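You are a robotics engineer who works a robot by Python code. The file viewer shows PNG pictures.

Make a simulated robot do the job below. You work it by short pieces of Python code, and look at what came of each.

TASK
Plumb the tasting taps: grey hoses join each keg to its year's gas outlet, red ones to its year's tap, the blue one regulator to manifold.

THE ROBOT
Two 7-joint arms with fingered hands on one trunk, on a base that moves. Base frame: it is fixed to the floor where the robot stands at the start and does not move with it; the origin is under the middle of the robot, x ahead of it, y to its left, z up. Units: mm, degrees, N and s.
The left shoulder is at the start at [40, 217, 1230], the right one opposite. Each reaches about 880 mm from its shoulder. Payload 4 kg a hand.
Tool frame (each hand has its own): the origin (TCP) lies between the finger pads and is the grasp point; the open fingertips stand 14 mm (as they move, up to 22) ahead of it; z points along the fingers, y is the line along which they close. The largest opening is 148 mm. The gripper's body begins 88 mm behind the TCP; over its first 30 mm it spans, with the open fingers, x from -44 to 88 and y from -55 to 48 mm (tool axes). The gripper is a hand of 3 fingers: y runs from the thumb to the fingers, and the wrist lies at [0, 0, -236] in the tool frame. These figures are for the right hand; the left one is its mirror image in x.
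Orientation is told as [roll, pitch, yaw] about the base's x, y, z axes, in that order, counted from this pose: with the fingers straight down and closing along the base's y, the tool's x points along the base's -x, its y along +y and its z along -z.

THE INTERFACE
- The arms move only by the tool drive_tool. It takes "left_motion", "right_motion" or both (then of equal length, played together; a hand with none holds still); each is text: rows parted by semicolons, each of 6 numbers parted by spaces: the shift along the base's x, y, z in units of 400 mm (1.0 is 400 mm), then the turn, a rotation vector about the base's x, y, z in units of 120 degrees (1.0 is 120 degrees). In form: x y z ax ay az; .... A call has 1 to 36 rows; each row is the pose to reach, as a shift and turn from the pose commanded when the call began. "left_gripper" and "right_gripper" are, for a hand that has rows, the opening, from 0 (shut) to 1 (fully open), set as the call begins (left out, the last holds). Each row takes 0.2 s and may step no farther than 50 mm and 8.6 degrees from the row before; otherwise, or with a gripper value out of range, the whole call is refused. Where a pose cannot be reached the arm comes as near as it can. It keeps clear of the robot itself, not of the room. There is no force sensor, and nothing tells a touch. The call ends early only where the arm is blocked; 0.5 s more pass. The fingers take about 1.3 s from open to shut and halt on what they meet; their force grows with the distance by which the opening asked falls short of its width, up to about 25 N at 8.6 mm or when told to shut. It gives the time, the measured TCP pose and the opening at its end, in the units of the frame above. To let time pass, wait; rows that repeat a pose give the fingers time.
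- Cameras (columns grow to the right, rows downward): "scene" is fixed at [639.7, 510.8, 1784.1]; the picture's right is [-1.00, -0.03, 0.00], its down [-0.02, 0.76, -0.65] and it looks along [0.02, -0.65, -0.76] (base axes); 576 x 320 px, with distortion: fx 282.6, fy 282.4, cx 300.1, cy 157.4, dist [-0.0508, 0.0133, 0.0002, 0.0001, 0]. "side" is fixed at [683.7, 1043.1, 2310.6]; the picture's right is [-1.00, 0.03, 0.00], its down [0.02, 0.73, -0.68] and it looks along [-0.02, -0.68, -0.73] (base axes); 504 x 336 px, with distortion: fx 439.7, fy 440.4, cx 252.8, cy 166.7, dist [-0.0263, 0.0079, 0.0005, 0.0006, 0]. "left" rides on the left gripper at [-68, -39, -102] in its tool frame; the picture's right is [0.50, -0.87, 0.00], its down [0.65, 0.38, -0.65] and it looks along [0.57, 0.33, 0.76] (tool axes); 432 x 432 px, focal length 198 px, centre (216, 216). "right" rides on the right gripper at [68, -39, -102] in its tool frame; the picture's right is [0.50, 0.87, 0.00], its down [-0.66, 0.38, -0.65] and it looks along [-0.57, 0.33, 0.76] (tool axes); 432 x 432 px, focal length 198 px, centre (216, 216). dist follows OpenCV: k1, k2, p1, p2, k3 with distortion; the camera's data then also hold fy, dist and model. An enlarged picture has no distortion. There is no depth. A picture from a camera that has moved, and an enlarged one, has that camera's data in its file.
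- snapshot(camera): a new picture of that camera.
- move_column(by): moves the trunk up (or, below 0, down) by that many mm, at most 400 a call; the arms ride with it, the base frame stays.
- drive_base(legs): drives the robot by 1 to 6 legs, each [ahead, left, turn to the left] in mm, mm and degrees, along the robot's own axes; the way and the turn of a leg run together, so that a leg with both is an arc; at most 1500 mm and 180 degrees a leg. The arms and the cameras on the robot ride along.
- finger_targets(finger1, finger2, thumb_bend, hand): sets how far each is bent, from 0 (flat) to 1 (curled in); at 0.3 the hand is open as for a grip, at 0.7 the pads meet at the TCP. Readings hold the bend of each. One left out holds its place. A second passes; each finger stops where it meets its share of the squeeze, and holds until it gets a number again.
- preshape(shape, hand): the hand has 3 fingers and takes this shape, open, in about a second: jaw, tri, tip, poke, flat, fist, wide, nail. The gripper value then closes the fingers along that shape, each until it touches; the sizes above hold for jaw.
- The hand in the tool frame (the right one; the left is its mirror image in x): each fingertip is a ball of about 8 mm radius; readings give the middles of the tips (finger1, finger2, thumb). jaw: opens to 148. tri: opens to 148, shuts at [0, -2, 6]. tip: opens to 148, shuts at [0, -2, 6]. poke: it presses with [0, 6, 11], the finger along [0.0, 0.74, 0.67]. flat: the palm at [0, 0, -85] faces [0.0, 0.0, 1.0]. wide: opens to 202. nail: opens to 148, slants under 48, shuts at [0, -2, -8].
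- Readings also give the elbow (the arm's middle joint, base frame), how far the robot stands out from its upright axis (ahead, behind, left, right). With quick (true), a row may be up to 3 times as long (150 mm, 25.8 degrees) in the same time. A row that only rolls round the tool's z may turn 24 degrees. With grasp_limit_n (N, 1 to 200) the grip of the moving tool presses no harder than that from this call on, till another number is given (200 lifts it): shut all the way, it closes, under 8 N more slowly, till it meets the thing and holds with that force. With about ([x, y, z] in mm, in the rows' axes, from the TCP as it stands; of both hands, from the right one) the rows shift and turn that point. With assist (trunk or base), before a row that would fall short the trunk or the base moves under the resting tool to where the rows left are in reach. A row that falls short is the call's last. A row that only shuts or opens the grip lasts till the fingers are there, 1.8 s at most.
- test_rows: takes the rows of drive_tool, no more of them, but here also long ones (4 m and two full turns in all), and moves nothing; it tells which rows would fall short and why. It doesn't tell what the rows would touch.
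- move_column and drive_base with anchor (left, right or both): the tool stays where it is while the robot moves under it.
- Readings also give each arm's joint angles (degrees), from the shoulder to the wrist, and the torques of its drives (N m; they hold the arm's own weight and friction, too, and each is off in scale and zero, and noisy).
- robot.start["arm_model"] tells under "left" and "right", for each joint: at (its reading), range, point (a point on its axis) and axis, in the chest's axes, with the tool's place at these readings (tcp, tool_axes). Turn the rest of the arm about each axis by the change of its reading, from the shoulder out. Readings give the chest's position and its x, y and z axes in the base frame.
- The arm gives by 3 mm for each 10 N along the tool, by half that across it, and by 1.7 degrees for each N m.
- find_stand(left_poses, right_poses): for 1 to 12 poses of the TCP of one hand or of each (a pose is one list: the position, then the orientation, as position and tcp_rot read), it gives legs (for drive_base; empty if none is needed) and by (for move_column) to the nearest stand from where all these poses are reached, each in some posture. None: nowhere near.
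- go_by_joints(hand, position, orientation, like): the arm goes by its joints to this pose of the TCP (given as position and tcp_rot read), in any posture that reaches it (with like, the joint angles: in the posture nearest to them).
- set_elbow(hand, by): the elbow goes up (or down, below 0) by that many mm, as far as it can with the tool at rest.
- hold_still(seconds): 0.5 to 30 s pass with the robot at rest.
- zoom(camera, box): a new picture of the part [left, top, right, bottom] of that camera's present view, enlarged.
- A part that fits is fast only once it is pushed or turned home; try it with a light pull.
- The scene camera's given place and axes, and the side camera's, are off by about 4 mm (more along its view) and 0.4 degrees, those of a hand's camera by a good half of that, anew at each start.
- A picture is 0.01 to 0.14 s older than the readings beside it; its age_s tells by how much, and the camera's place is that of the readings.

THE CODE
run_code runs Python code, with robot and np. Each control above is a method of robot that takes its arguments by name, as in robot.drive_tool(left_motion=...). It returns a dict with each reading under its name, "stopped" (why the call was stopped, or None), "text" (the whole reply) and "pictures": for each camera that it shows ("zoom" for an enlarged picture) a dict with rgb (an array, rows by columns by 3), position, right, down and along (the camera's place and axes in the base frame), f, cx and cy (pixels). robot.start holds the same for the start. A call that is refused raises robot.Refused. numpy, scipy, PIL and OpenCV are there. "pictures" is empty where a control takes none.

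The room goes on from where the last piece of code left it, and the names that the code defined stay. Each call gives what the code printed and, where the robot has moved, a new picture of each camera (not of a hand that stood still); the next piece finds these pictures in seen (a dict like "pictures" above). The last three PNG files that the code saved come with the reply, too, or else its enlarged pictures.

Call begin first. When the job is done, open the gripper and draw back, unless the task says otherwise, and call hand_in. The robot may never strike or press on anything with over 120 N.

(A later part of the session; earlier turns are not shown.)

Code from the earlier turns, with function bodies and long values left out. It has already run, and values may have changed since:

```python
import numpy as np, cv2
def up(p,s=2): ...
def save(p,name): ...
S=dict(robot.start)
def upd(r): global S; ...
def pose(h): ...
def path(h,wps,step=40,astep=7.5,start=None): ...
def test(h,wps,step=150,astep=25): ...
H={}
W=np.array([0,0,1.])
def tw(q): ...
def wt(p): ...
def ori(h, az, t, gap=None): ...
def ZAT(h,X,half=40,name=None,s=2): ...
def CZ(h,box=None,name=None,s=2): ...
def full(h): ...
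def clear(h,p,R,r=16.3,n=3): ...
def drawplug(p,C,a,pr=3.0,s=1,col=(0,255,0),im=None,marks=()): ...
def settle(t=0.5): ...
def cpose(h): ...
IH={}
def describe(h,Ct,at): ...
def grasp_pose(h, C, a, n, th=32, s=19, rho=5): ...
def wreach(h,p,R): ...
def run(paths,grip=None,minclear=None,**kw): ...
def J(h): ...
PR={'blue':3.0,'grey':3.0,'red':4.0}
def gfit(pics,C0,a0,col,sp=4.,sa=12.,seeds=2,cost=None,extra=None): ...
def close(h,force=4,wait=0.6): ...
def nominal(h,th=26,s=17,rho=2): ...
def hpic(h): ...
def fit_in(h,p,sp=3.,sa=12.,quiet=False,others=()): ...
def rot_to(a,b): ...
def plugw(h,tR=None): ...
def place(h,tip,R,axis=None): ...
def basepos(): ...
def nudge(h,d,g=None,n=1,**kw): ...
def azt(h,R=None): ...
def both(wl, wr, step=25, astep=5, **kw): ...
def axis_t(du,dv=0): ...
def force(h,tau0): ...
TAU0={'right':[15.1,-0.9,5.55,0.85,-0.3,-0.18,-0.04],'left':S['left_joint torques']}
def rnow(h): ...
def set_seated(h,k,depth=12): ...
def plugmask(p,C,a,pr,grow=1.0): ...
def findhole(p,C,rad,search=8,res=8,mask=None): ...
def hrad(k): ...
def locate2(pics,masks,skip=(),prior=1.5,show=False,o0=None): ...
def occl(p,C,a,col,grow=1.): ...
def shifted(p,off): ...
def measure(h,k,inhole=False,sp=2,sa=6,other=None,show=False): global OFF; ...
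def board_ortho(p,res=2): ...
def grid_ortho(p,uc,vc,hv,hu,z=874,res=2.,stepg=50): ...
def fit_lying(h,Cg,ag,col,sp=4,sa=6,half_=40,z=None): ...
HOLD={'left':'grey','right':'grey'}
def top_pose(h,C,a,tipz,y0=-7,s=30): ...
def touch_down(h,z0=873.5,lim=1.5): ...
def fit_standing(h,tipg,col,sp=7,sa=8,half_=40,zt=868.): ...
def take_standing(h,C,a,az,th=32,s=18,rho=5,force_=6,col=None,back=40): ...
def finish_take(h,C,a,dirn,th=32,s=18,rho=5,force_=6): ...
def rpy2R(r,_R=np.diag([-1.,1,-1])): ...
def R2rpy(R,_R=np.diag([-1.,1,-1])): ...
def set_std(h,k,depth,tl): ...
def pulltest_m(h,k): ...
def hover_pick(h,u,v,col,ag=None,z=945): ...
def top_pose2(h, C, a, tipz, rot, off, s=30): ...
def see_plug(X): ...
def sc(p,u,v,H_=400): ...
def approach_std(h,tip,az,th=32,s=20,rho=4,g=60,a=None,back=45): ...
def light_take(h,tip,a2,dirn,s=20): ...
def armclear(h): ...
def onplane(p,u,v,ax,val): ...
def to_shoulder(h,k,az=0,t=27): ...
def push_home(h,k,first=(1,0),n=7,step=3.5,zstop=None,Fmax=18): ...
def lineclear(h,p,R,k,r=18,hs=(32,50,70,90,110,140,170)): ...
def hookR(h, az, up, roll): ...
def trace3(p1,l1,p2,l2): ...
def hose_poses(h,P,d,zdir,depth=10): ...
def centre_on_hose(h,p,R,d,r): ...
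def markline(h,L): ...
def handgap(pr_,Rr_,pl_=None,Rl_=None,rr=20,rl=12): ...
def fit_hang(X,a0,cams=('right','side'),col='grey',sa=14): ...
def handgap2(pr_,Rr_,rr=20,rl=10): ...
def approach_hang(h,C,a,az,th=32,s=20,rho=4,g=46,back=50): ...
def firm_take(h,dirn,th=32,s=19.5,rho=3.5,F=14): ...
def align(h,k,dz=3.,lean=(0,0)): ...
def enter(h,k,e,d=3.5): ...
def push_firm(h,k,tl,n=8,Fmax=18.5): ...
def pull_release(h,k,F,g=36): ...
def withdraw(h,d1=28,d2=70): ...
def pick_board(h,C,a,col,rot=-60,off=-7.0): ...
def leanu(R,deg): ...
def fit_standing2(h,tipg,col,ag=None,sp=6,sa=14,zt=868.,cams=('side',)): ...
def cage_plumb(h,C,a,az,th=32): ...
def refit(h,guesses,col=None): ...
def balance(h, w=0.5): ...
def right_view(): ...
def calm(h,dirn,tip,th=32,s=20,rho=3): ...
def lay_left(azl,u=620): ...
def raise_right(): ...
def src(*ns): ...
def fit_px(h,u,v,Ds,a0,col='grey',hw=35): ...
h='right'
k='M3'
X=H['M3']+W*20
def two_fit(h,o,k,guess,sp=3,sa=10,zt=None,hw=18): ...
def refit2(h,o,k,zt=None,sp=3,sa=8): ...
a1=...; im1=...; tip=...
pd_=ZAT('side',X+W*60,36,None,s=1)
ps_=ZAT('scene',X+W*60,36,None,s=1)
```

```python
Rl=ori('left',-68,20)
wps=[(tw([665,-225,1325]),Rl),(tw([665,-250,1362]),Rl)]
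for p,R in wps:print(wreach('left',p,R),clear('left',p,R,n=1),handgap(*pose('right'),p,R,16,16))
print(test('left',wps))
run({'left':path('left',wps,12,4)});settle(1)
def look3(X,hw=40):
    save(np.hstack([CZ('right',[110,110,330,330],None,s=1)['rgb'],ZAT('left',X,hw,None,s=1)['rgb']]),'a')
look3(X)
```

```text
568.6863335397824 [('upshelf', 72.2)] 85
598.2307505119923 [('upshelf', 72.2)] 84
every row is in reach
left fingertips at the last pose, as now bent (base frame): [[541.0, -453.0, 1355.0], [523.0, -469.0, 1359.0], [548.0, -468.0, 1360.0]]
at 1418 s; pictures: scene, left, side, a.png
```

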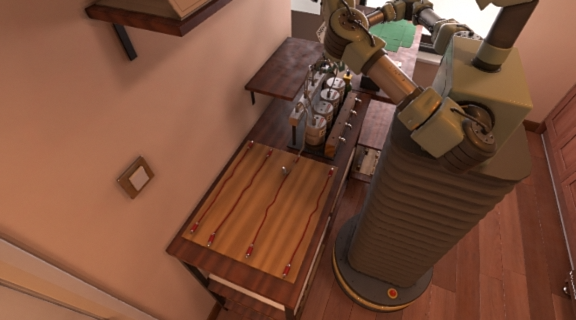

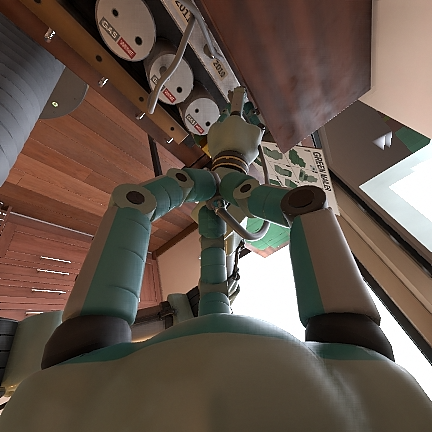

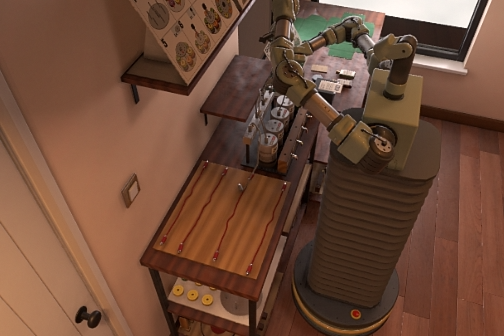

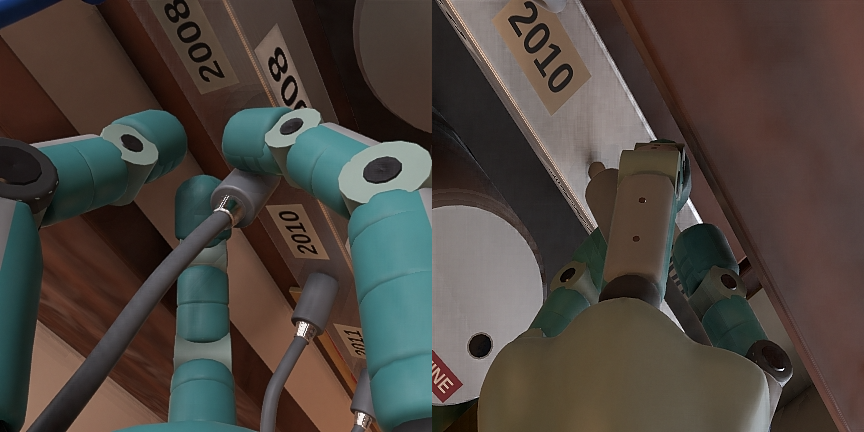

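```python
run({'left':path('left',[(tw([665,-252,1386]),None)],6,4)});settle(1);look3(X,30);save(up(CZ('left',[170,60,310,260],None,s=1)),'b')
```

```text
at 1421 s; pictures: scene, left, side, a.png, b.png
```

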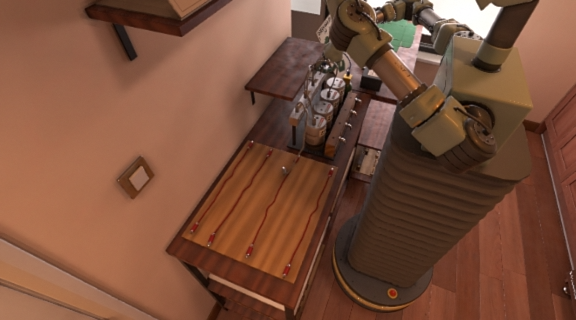

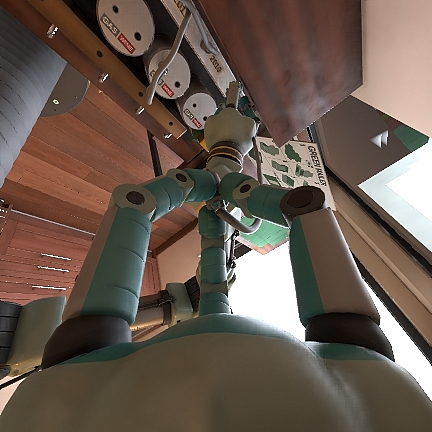

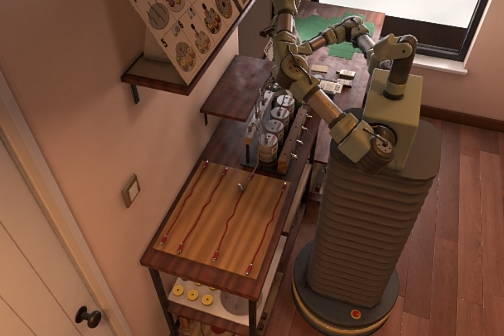

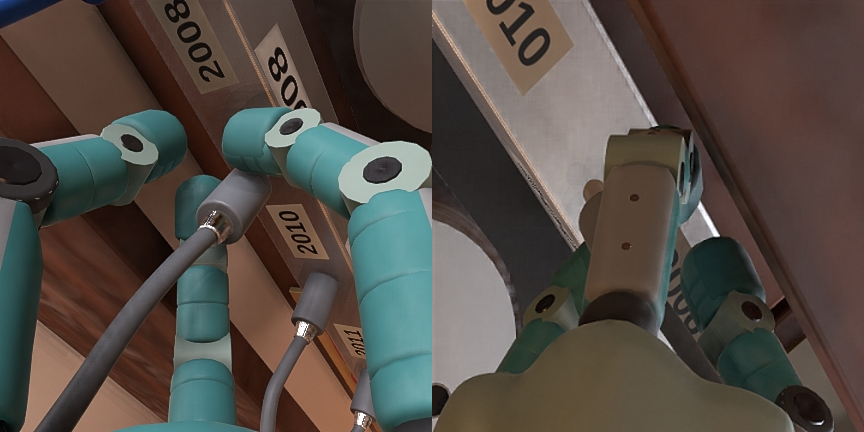

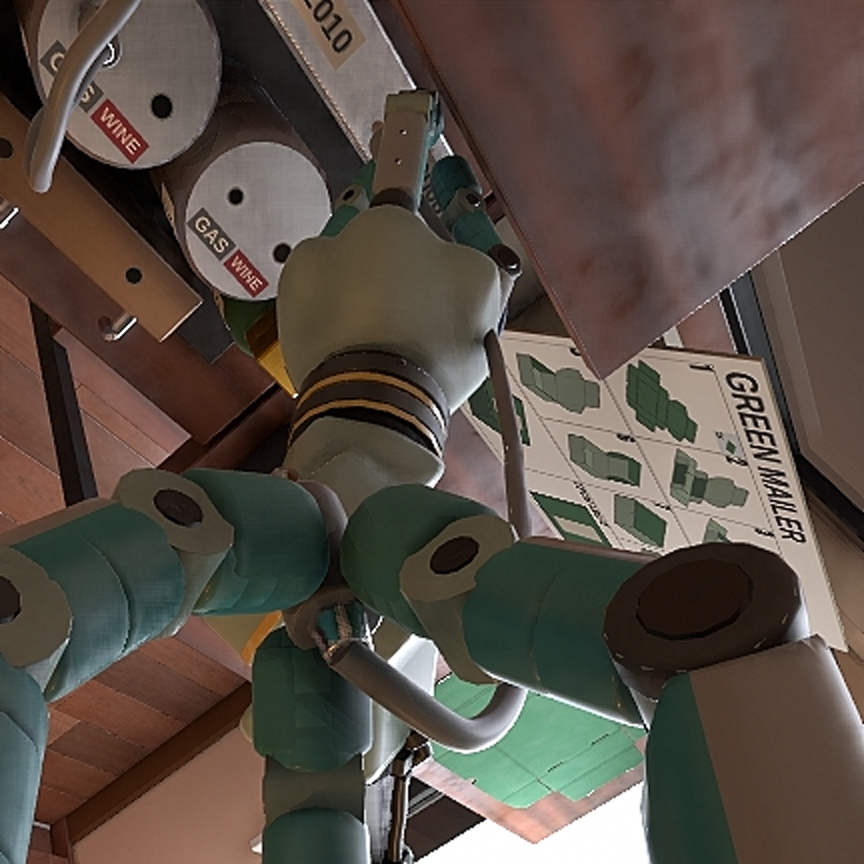

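```python
im=fit_in('left',hpic('left'),3,10);print(S['left_fingertips'])
t_,R_=cpose(h);Rn=ori(h,0,32);p_=tw([722,-380,1072]);print(clear(h,p_,Rn,r=28))
run({h:path(h,[(p_,Rn)],4,2)});nudge(h,[0,0,0],g=42/148,grasp_limit_n=6);settle(1.5);look3(X,30);save(im,'b')
```

```text
(21.4, [20]) left theta 19.6 side -3.5 s [21.7 26.4 25. ] d [15.3 11.6 14.5] rho 3.4 lat 4.6 tip [-6.4  6.4 40.4]
[[-10.1, 3.3, 3.7], [12.6, 11.4, 5.4], [-0.2, -11.1, 5.3]]
[('shelf', 11.7), ('man', 19.0), ('keg3', 33.6)]
at 1426 s; pictures: scene, right, side, a.png, b.png
```

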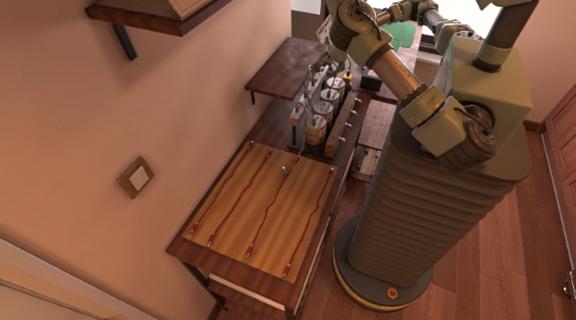

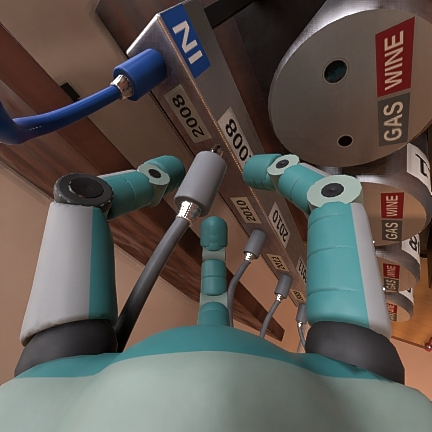

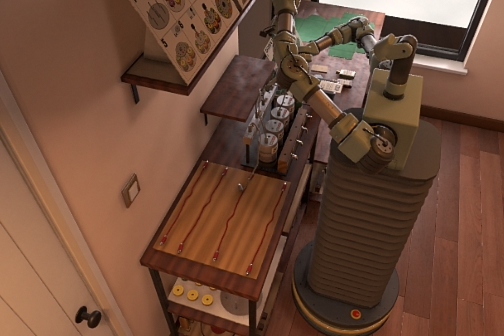

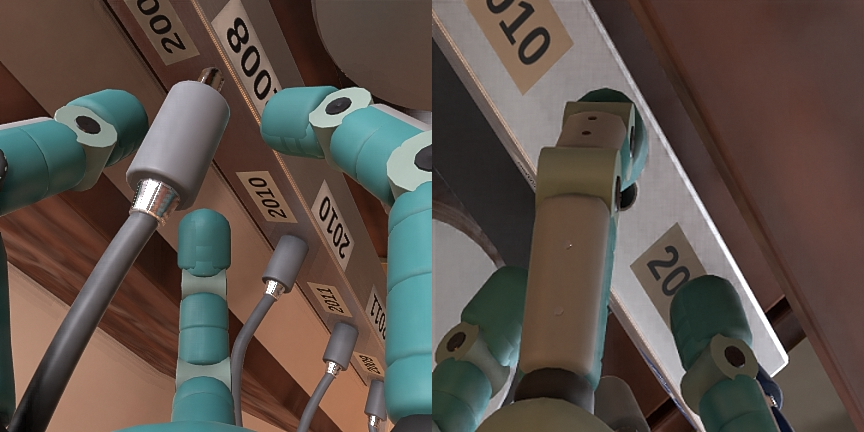

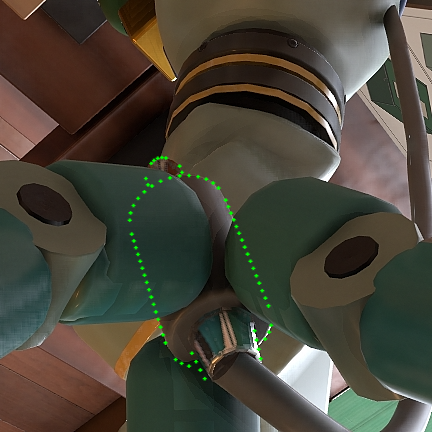

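```python
C_,a_,im=fit_px('right',214,156,(80,92,104),-W,hw=48)
t_,R_=cpose(h);IH[h]=(R_.T@(C_-t_),R_.T@a_);describe(h,*IH[h]);print(wt(t_));save(im,'a')
```

```text
80 [ 704.2 -407.8 1075.7] [ 0.08 -0.13 -0.99] (20.0, [47])
92 [ 704.3 -407.8 1075.7] [ 0.07 -0.13 -0.99] (29.1, [48])
104 [ 704.3 -407.8 1075.7] [ 0.07 -0.13 -0.99] (30.8, [46])
right theta 27.6 side 7.7 s [-20.    3.7  -3.5] d [31.6 63.9 35.4] rho -25.4 lat 30.8 tip [ 32.6 -15.2  -3.2]
[ 724.26323664 -379.90021015 1072.09034268]
at 1431 s; pictures: a.png
```

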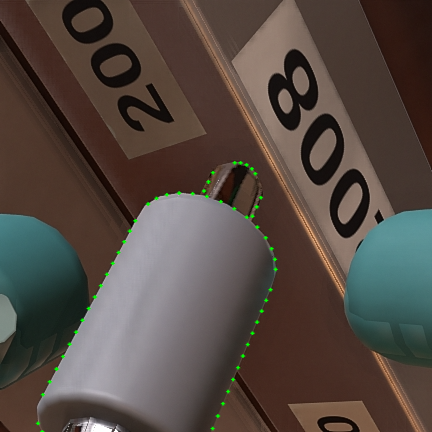

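```python
t_,R_=cpose(h)
both([(tw([685,-238,1372]),None)],[(t_+tw([-6,-8,10]),None)],step=4);settle(1.5);look3(X,40)
```

```text
at 1437 s; pictures: scene, right, left, side, a.png
```

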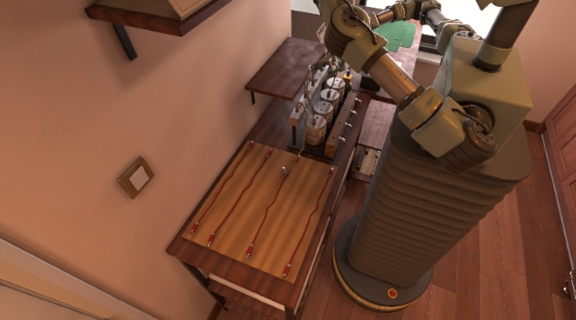

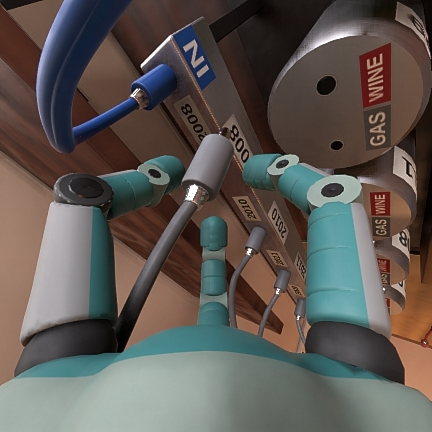

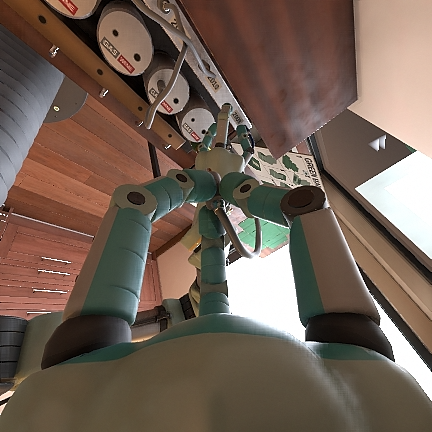

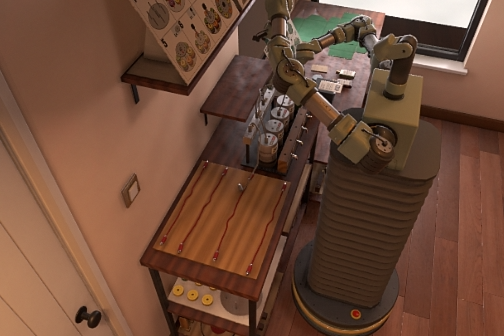

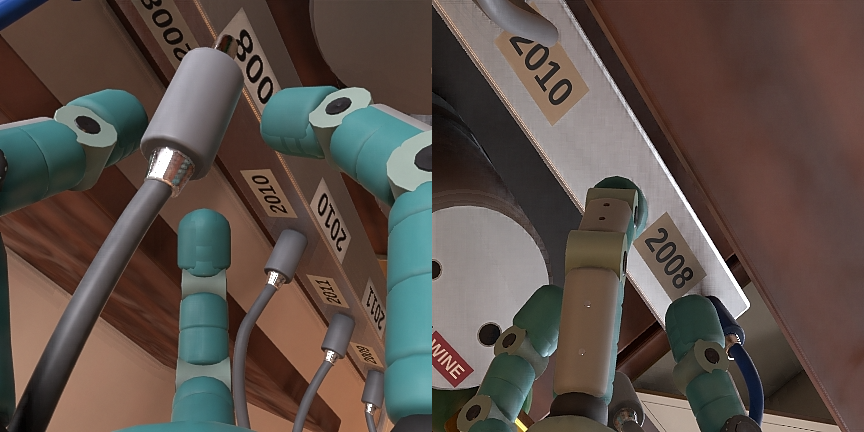

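```python
r=upd(robot.drive_base(legs=[[0,-100,0]],anchor='both'));print(r['stopped'],basepos(),wt(cpose('left')[0]),wt(cpose('right')[0]),J('left'),J('right'))
im=fit_in('left',hpic('left'),3,10);print(S['left_fingertips'],wt(plugw('left')[1]).round(2));save(im,'b')
```

```text
None (array([ 189.70420207, -126.72456634]), -19.5) [ 684.67301867 -233.86841341 1372.49651228] [ 717.19572889 -386.78624303 1082.22040841] [109, 2, -67, 74, -122, 120, 29] [90, 57, -101, 124, -152, 84, 112]
(23.1, [26]) left theta 16.2 side -3.9 s [23.1 27.4 25.9] d [15.8 10.8 14.5] rho 3.2 lat 4.6 tip [-5.3  5.4 42. ]
[[-10.8, 3.0, 4.0], [12.3, 10.6, 5.5], [-0.2, -11.1, 5.3]] [ 0.08 -0.03 -1.  ]
at 1443 s; pictures: scene, side, b.png
```

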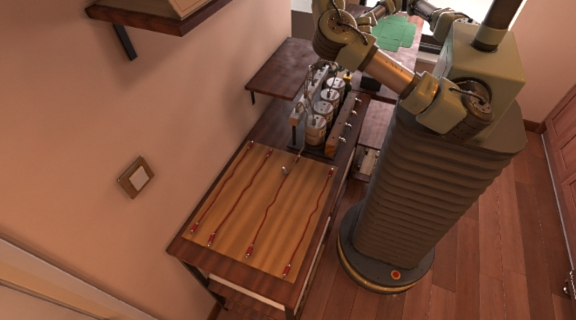

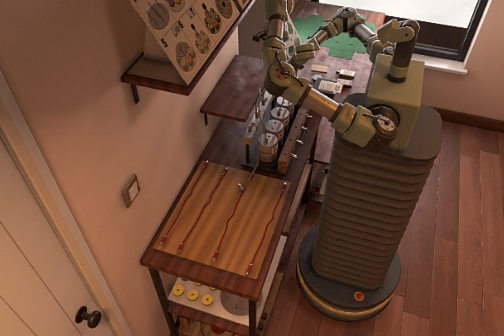

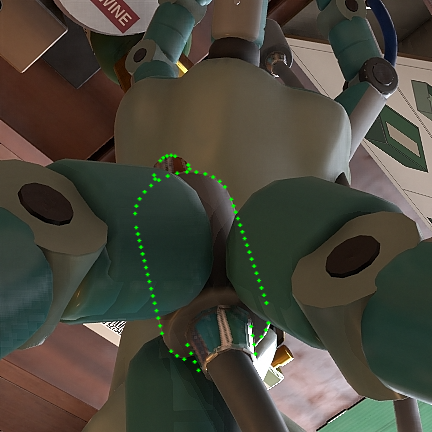

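```python
save(up(CZ('left',[150,90,330,270],None,s=1)),'a');save(up(CZ('right',[40,220,240,420],None,s=1)),'b')
Xm=tw([700,-380,1280]);pd_=ZAT('side',Xm,50,None,s=1);ps_=ZAT('scene',Xm,50,None,s=1);save(np.hstack([cv2.resize(p['rgb'],(p['rgb'].shape[1]*500//p['rgb'].shape[0],500)) for p in (pd_,ps_)]),'c')
```

```text
at 1447 s; pictures: a.png, b.png, c.png
```

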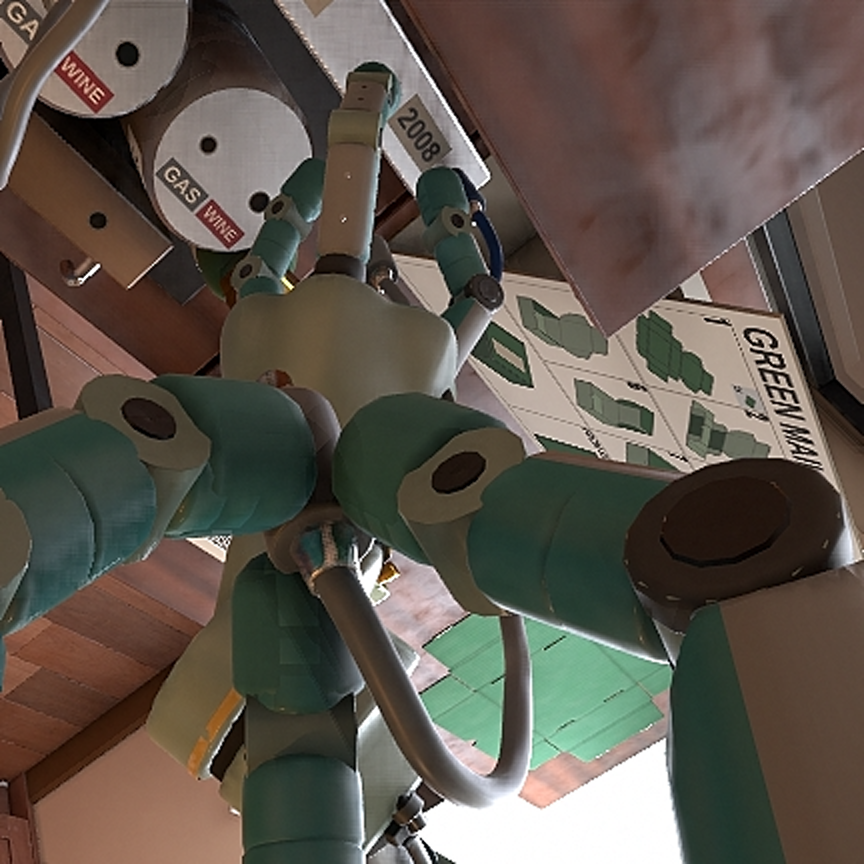

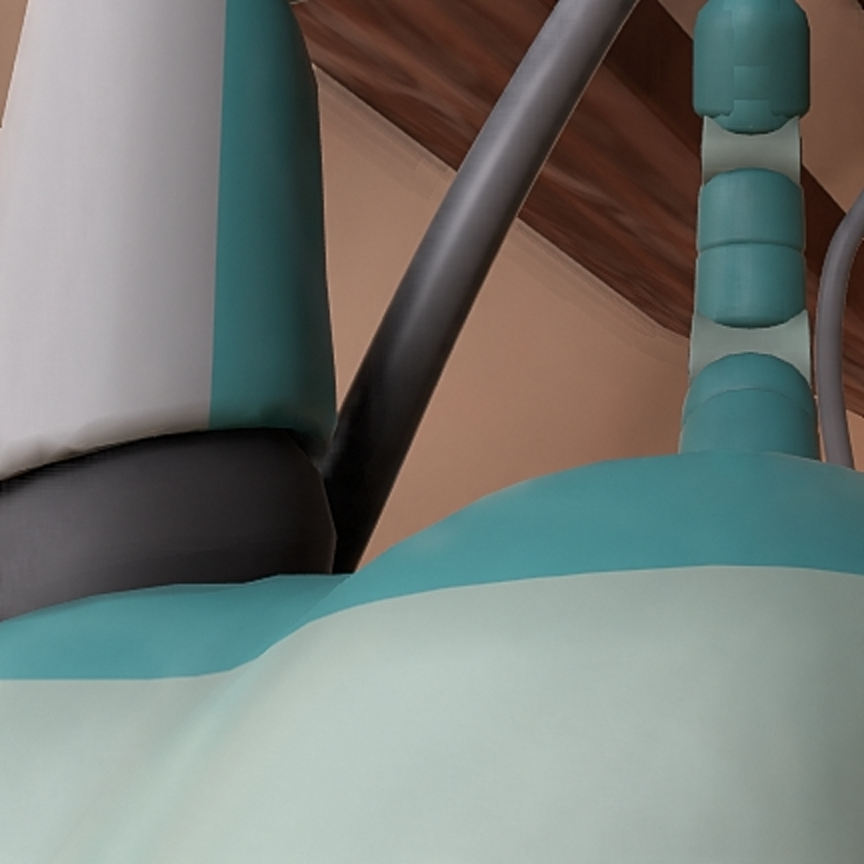

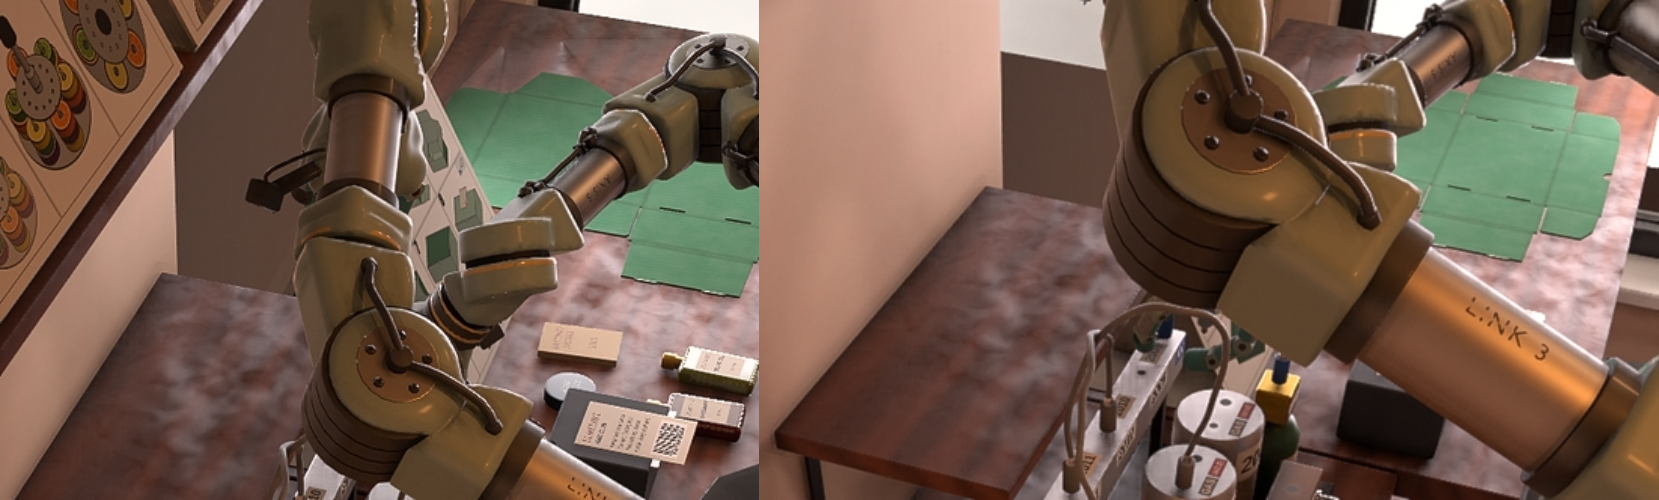

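```python
fr_=full('right');fl_=full('left');t_,R_=fr_['tcp']
rp=[(40+x/4.32,220+y/4.32) for x,y in [(590,10),(480,190),(400,350),(345,520)]]
lp=[(150+x/4.8,90+y/4.8) for x,y in [(385,275),(405,300),(430,345),(452,395),(485,500),(515,620)]]
L_=trace3(fr_,rp,fl_,lp);print(((L_-t_)@R_).round())
print(wt(fl_['position']).round(),wt(t_+R_@[0,-38,-88]).round(),wt(t_+R_@[-33,19,-88]).round())
im=up(CZ('left',[200,130,270,200],None,s=1));save(im,'a')
```

```text
[ 695. -413. 1121.] 0.1 11
[ 695. -411. 1139.] 0.1 24
[ 695. -409. 1152.] 0.1 31
[ 695. -405. 1163.] 0.1 35
[[ 12. -23. -45.]
 [  2. -27. -60.]
 [ -5. -28. -71.]
 [-12. -27. -81.]]
[ 720. -141. 1458.] [ 687. -420. 1167.] [ 687. -354. 1167.]
at 1449 s; pictures: a.png
```

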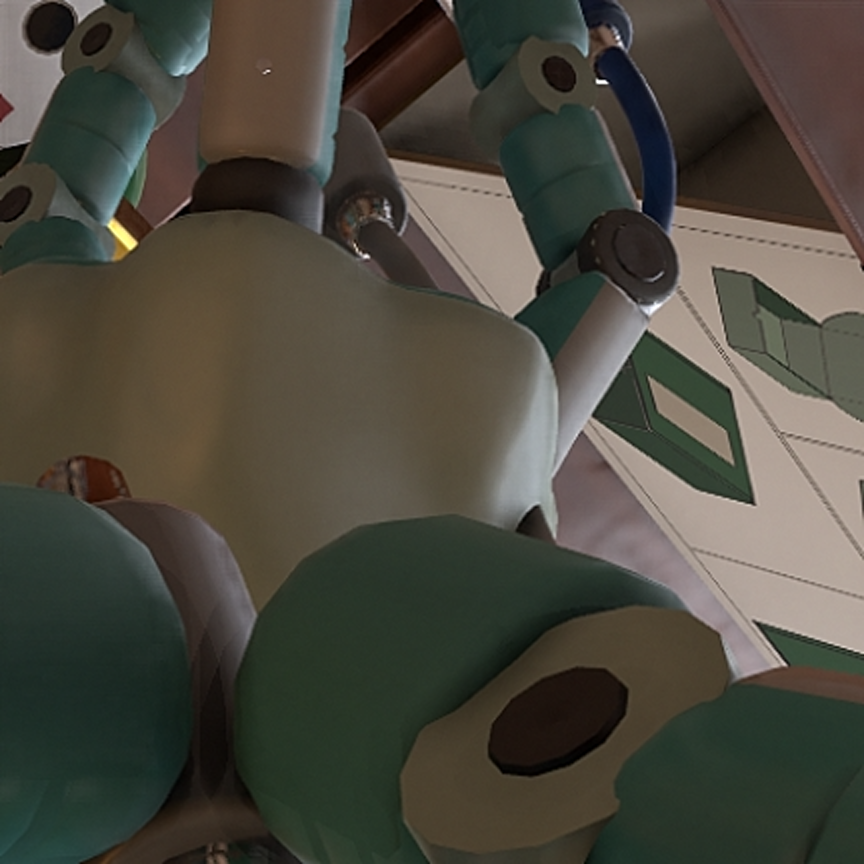

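```python
pl,Rl=tw([705,-270,1370]),ori('left',-58,16);pr,Rr=tw([700,-385,1092]),ori('right',18,32)
print(wreach('left',pl,Rl),clear('left',pl,Rl,n=1),clear('right',pr,Rr,r=28),handgap(pr,Rr,pl,Rl,28,16))
both([(pl,Rl)],[(pr,Rr)],step=5,astep=2.5);settle(1.5);look3(X,50)
```

```text
596.6765463190774 [('upshelf', 36.5)] [('shelf', 25.7), ('man', 47.9), ('keg3', 53.6)] 134
at 1457 s; pictures: scene, right, left, side, a.png
```

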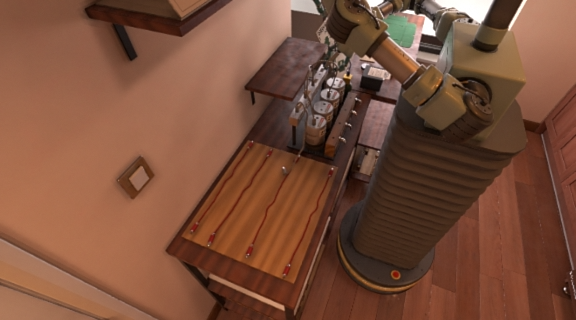

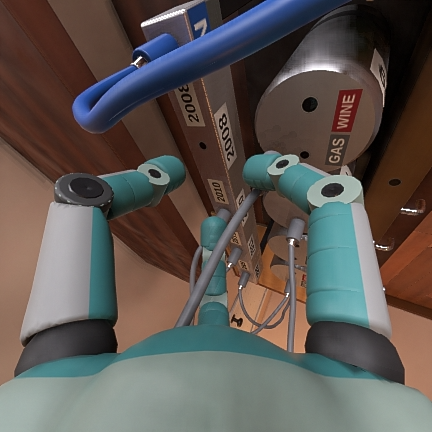

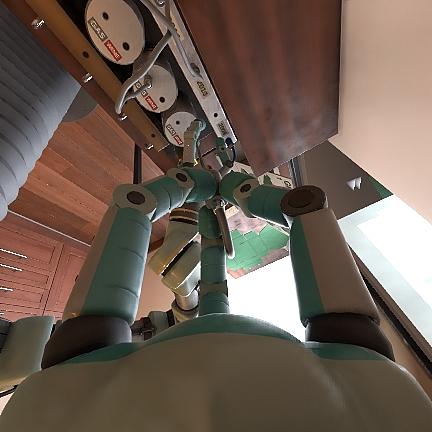

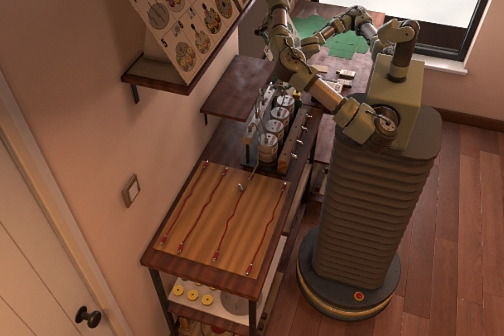

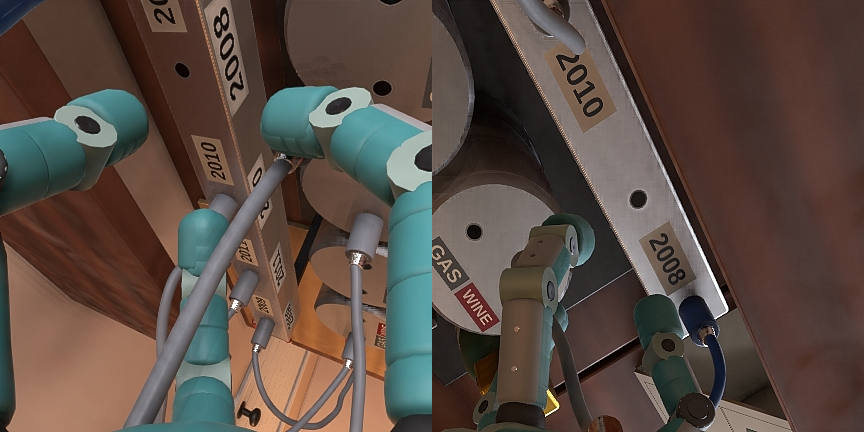

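```python
im=fit_in('left',hpic('left'),3,10);print(S['left_fingertips'],wt(plugw('left')[1]).round(2))
Rl0=pose('left')[1];Rl=rot_to(Rl0@IH['left'][1],axis_t(-3,6))@Rl0;pl=tw([685,-262,1412]);print(azt('left',Rl),wreach('left',pl,Rl),clear('left',pl,Rl,n=1));save(im,'b')
```

```text
(24.3, [19]) left theta 17.6 side -7.4 s [22.9 27.5 25.1] d [16.6 11.2 14.5] rho 3.3 lat 4.6 tip [-7.1  3.9 41.6]
[[-11.3, 4.4, 3.2], [12.5, 11.0, 6.2], [-0.2, -11.1, 5.3]] [ 0.09  0.09 -0.99]
(np.float64(-55.4), np.float64(10.9), np.float64(-6.8)) 623.7270184979039 [('upshelf', 24.2)]
at 1458 s; pictures: b.png
```

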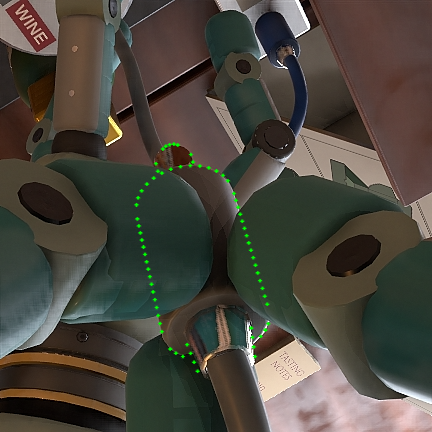

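```python
Rl=rot_to(Rl0@IH['left'][1],axis_t(1,6))@Rl0;pl=tw([700,-255,1405]);print(azt('left',Rl),wreach('left',pl,Rl),clear('left',pl,Rl,n=1))
both([(pl,Rl)],[(tw([692,-380,1088]),ori('right',8,34))],step=6,astep=2.5);settle(2);look3(X,50)
```

```text
(np.float64(-56.5), np.float64(13.1), np.float64(-3.4)) 616.2368308229882 [('upshelf', 23.7)]
at 1462 s; pictures: scene, right, left, side, a.png
```

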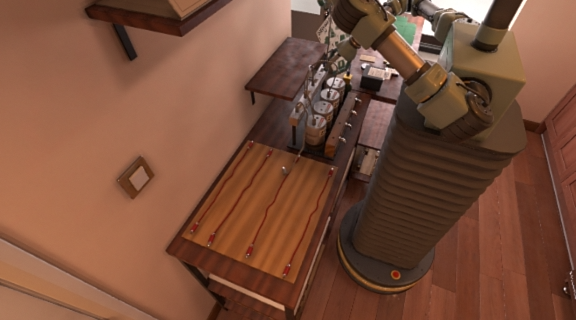

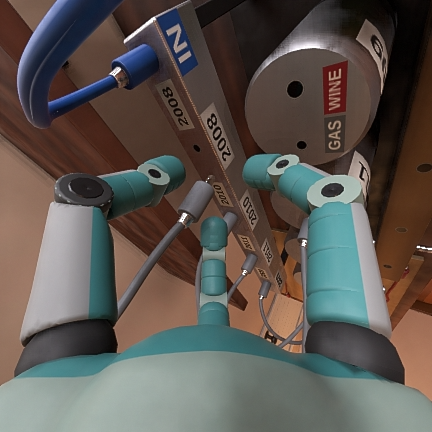

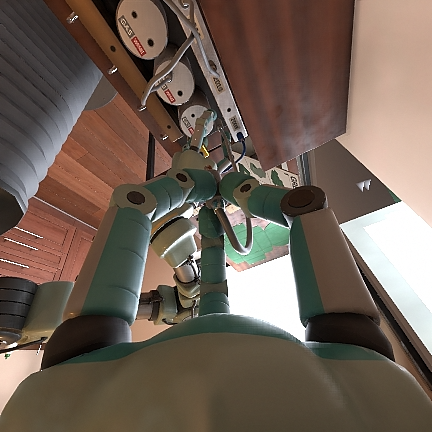

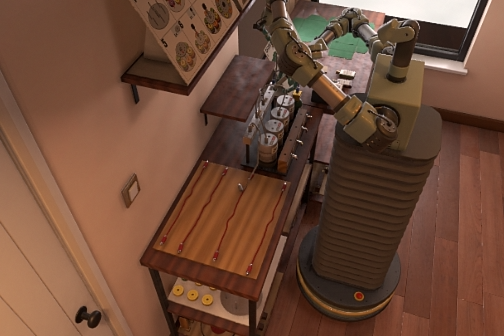

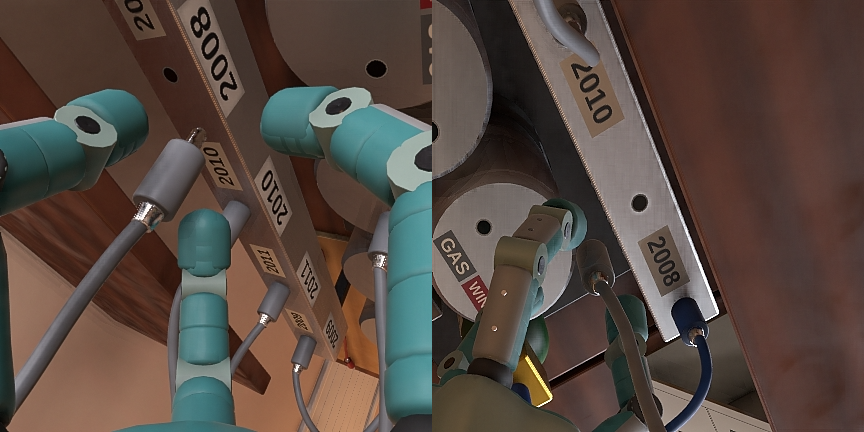

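```python
def hang_fit(h,o,C0,a0,col=None,sp=5,sa=10,hw=16):
    col=col or HOLD[h];p=ZAT(h,C0-12*a0,42,None,s=1);pics=[p]
    if o:pics.append(ZAT(o,C0-10*a0,hw,None,s=1))
    C,a,n=gfit(pics,C0,a0,col,sp,sa);t,R=p['tcp'];IH[h]=(R.T@(C-t),R.T@a);print(n,wt(C).round(1),wt(a).round(2),end=' ');describe(h,*IH[h])
    return C,a,np.hstack([drawplug(q,C,a,PR[col]) for q in pics])
C_,a_,im=fit_px('right',206,186,(125,138),-W,hw=38)
C_,a_,im=hang_fit(h,'left',C_,a_,sp=3,sa=6)
dirn=tw([np.cos(np.radians(3)),np.sin(np.radians(3)),0]);pg,Rg,ng=grasp_pose(h,C_,a_,dirn,th=33,s=19.5,rho=3);print(wt(pg),azt(h,Rg),clear(h,pg,Rg,r=28),wt(pg+Rg@[72,-41,-108]))
save(im,'a')
```

```text
125 [ 709.2 -376.8 1075.2] [ 0.02 -0.07 -1.  ] (35.4, [65])
138 [ 709.2 -376.8 1075.2] [ 0.02 -0.06 -1.  ] (46.4, [63])
(84.2, [52, 29]) [ 708.2 -377.5 1076.1] [ 0.04 -0.05 -1.  ] right theta 32.3 side 3.0 s [-8.6 16.2 13.1] d [38.  25.2 25. ] rho 15.5 lat -0.6 tip [-0.5 -1.2 29. ]
[ 701.65126819 -376.84024957 1095.70370075] (np.float64(5.1), np.float64(35.1), np.float64(-3.7)) [('shelf', 29.9), ('man', 48.3), ('keg3', 56.2)] [ 608.90233567 -449.81048779 1163.54159466]
at 1462 s; pictures: a.png
```

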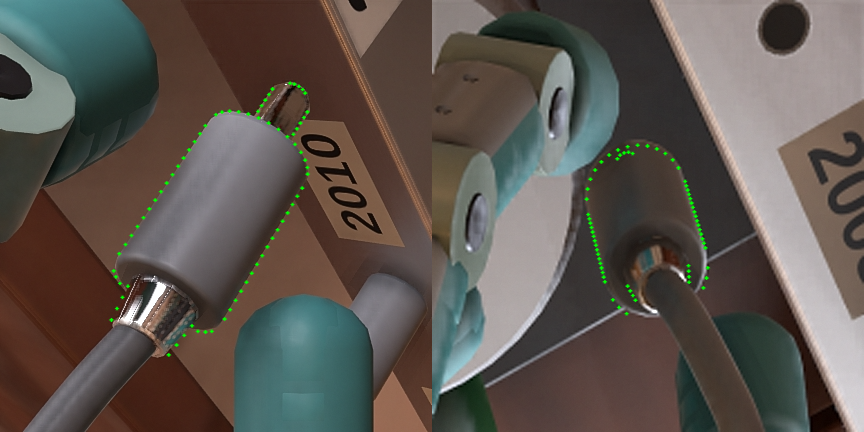

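```python
cpose(h);run({h:path(h,[(pg,Rg)],4,2)});nudge(h,[0,0,0],g=27/148,grasp_limit_n=6);settle(1.0)
t_,R_=cpose(h);IH[h]=(R_.T@(C_-t_),R_.T@a_);im0=fit_in(h,hpic(h),3,8);print(S['right_fingertips']);save(im0,'a')
```

```text
(45.8, [58]) right theta 33.7 side 1.1 s [ 3.1 21.1 20.8] d [21.7 17.1 19.7] rho 5.1 lat -0.5 tip [ 9.9  5.7 30.8]
[[18.6, 10.0, 6.2], [-17.3, 9.9, 5.8], [0.1, -21.4, 5.6]]
at 1466 s; pictures: scene, right, side, a.png
```

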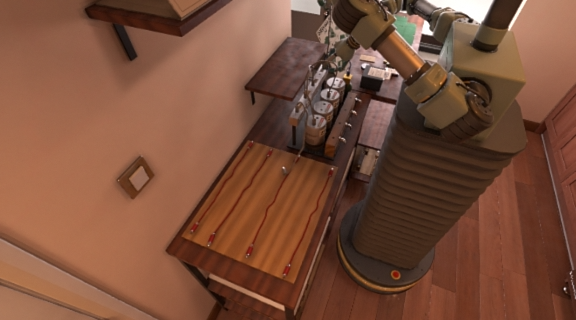

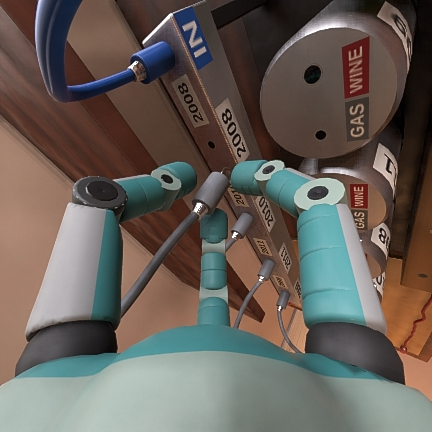

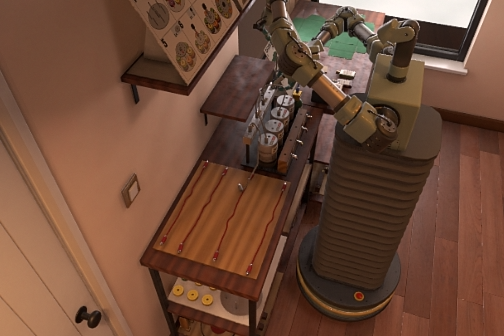

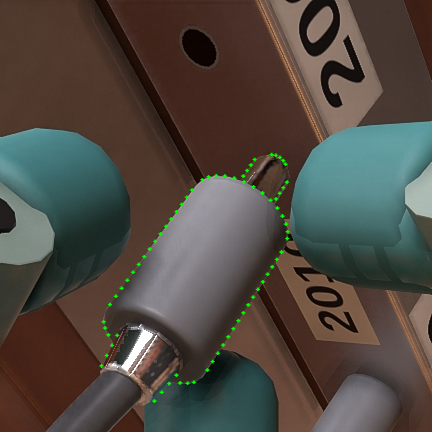

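```python
nudge(h,tw([2.6,0.5,0]));close(h,6,0.5);IH[h]=nominal(h,25,17,2);im1=fit_in(h,hpic(h),3,12);save(im1,'a')
```

```text
gap 14.5 [[11.9, 7.1, 4.6], [-12.0, 6.6, 5.9], [0.0, -14.1, 6.1]]
(28.3, [28]) right theta 22.2 side 0.2 s [12.8 19.5 19.3] d [15.3 12.3 13.3] rho 2.1 lat -0.3 tip [ 7.8  4.7 33.3]
at 1471 s; pictures: scene, right, side, a.png
```

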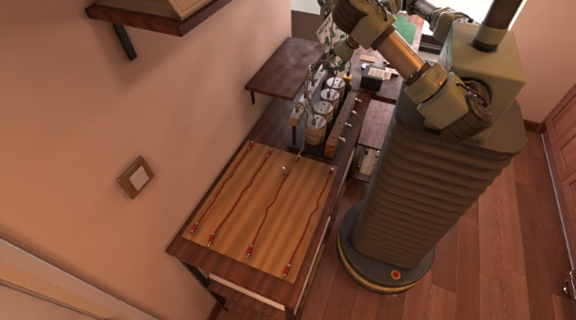

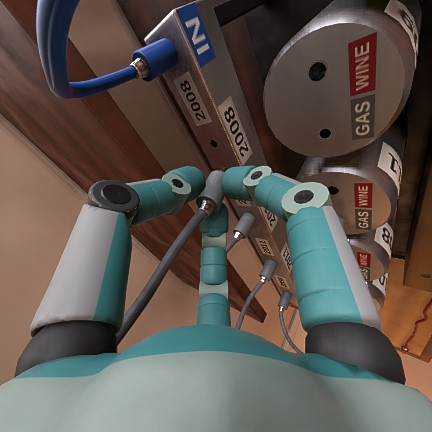

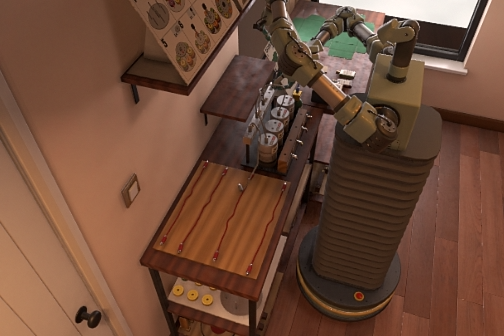

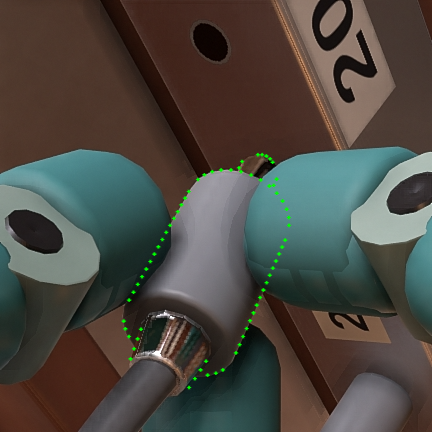

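```python
close(h,14,0);im0=fit_in(h,hpic(h),2,8)
p_,R_=place(h,H[k]+W*8,ori(h,0,24),axis_t(2));print(wt(p_),azt(h,R_),clear(h,p_,R_,r=14),clear(h,p_-W*16,R_,r=14))
both([(tw([700,-255,1385]),None),(tw([700,-255,1362]),None)],[(p_+tw([-12,0,10]),R_),(p_,R_)],step=12,astep=4)
TAU0[h]=S[h+'_joint torques'];e,tl,im1=measure(h,k)
nudge(h,tw([-e[0],-e[1],-e[2]+2.5]),n=2);e,tl,im2=measure(h,k,sa=5);save(np.hstack([im0,im1,im2]),'a')
```

```text
gap 14.9 [[11.4, 5.5, 4.4], [-11.0, 5.8, 4.6], [-0.1, -14.1, 5.6]]
(27.5, [25]) right theta 21.2 side 0.5 s [12.8 19.7 18.7] d [13.9 11.2 13.3] rho 1.6 lat -0.1 tip [ 7.6  4.2 32.5]
[ 736.31870114 -385.5137081  1076.44813669] (np.float64(-0.2), np.float64(23.2), np.float64(0.6)) [('shelf', 0.3), ('man', 21.9), ('keg3', 51.4)] [('shelf', 1.0), ('man', 5.9), ('keg3', 36.4)]
t 1474 (27.3, [27]) tip-hole [0.2 0.  7.6] tilt [3.3 0.1] off [ 0.2 -0.2  1.1] 5 True tcp [ 736.  -385.3 1075.8] F [0. 0. 0.]
right theta 20.0 side 0.4 s [12.5 19.4 18.5] d [14.1 11.4 13.1] rho 1.5 lat 0.1 tip [ 7.2  3.8 32.6]
t 1477 (26.9, [26]) tip-hole [-0.7 -0.1  2.3] tilt [4.  0.6] off [ 0.7 -0.1  0.3] 4 False tcp [ 734.8 -385.5 1070.4] F [ 0.8  0.9 -0.6]
right theta 19.4 side 0.1 s [12.6 19.3 18.5] d [14.1 11.6 13.1] rho 1.5 lat 0.2 tip [ 7.   3.8 32.6]
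at 1478 s; pictures: scene, right, left, side, a.png
```

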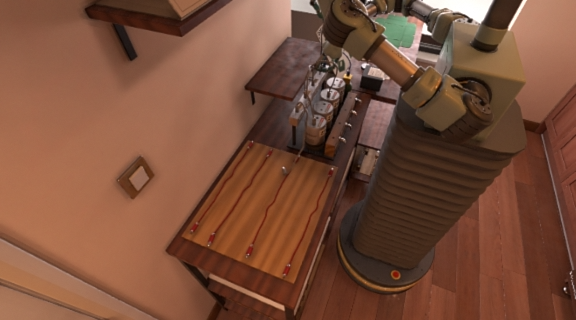

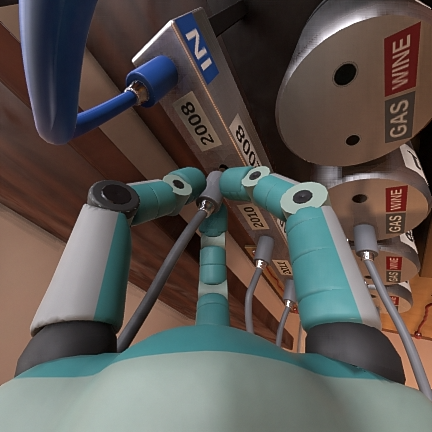

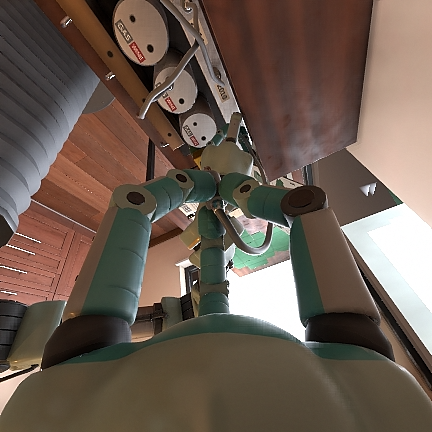

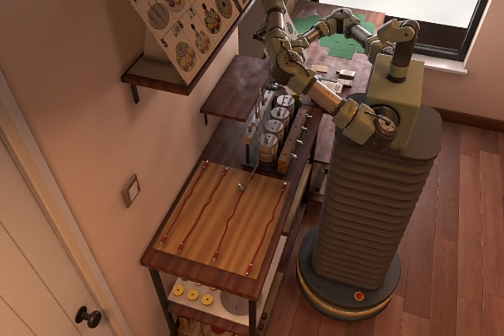

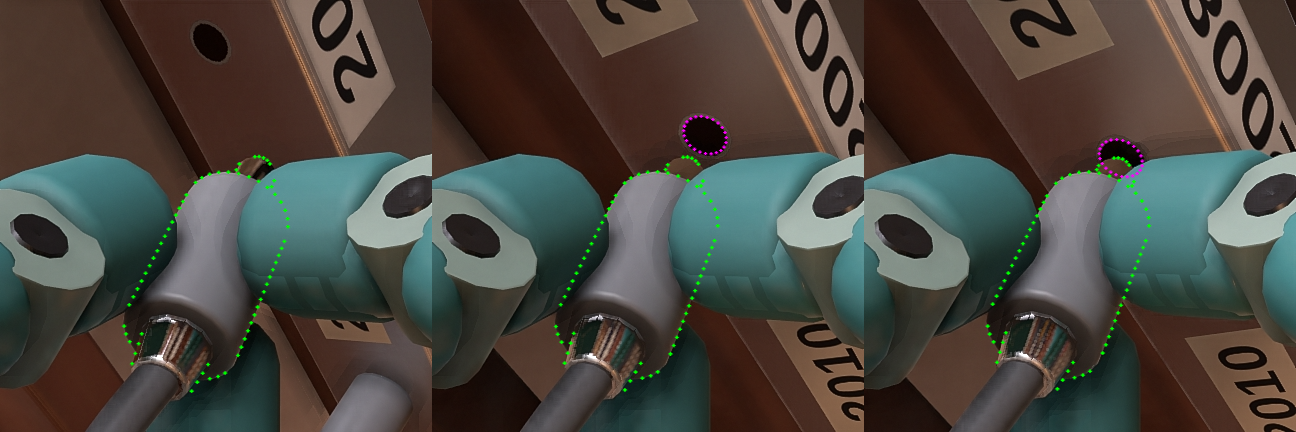

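```python
e,tl,im=enter(h,k,e,d=4);ims=[im]
if e[2]<-2.5:
    nudge(h,tw([0.35*tl[0],0.35*tl[1],-2]));close(h,22,0)
    for i in range(2):
        nudge(h,tw([0.3,0,-3.5]));e,tl,im=measure(h,k,True,sp=2,sa=5);ims.append(im);F_=force(h,TAU0[h])[2]
        if F_>16:break
save(np.hstack(ims),'a')
```

```text
t 1482 (27.5, [22]) tip-hole [ 0.3  0.2 -3.1] tilt [6.4 1. ] off [ 0.1  0.6 -0.5] 3 False tcp [ 735.3 -385.1 1064.3] F [-0.9  0.4  2.4]
right theta 17.0 side -0.5 s [12.6 18.2 17.6] d [13.9 12.3 13. ] rho 0.8 lat 0.6 tip [ 6.4  3.3 32.1]
gap 15.3 [[12.0, 5.8, 4.5], [-11.0, 5.8, 4.6], [0.4, -13.7, 5.1]]
t 1487 (24.4, [23]) tip-hole [ 0.4 -0.  -6.7] tilt [ 4.  -0.9] off [-0.6  0.4  0.2] 3 False tcp [ 736.6 -385.4 1060.7] F [-3.4  0.5  5.8]
right theta 19.4 side 1.6 s [12.4 18.7 19. ] d [13.5 11.2 12.8] rho 0.8 lat -0.4 tip [ 7.3  3.8 31.6]
t 1490 (25.9, [22]) tip-hole [ 0.4  0.  -7.6] tilt [ 4.  -0.8] off [ 1.5 -0.1  0.5] 4 False tcp [ 736.8 -385.1 1059.3] F [-4.8 -0.4  9.9]
right theta 19.3 side 1.4 s [11.9 18.2 18.5] d [13.3 11.6 12.6] rho 0.5 lat -0.1 tip [ 7.4  3.7 31.1]
at 1490 s; pictures: scene, right, side, a.png
```

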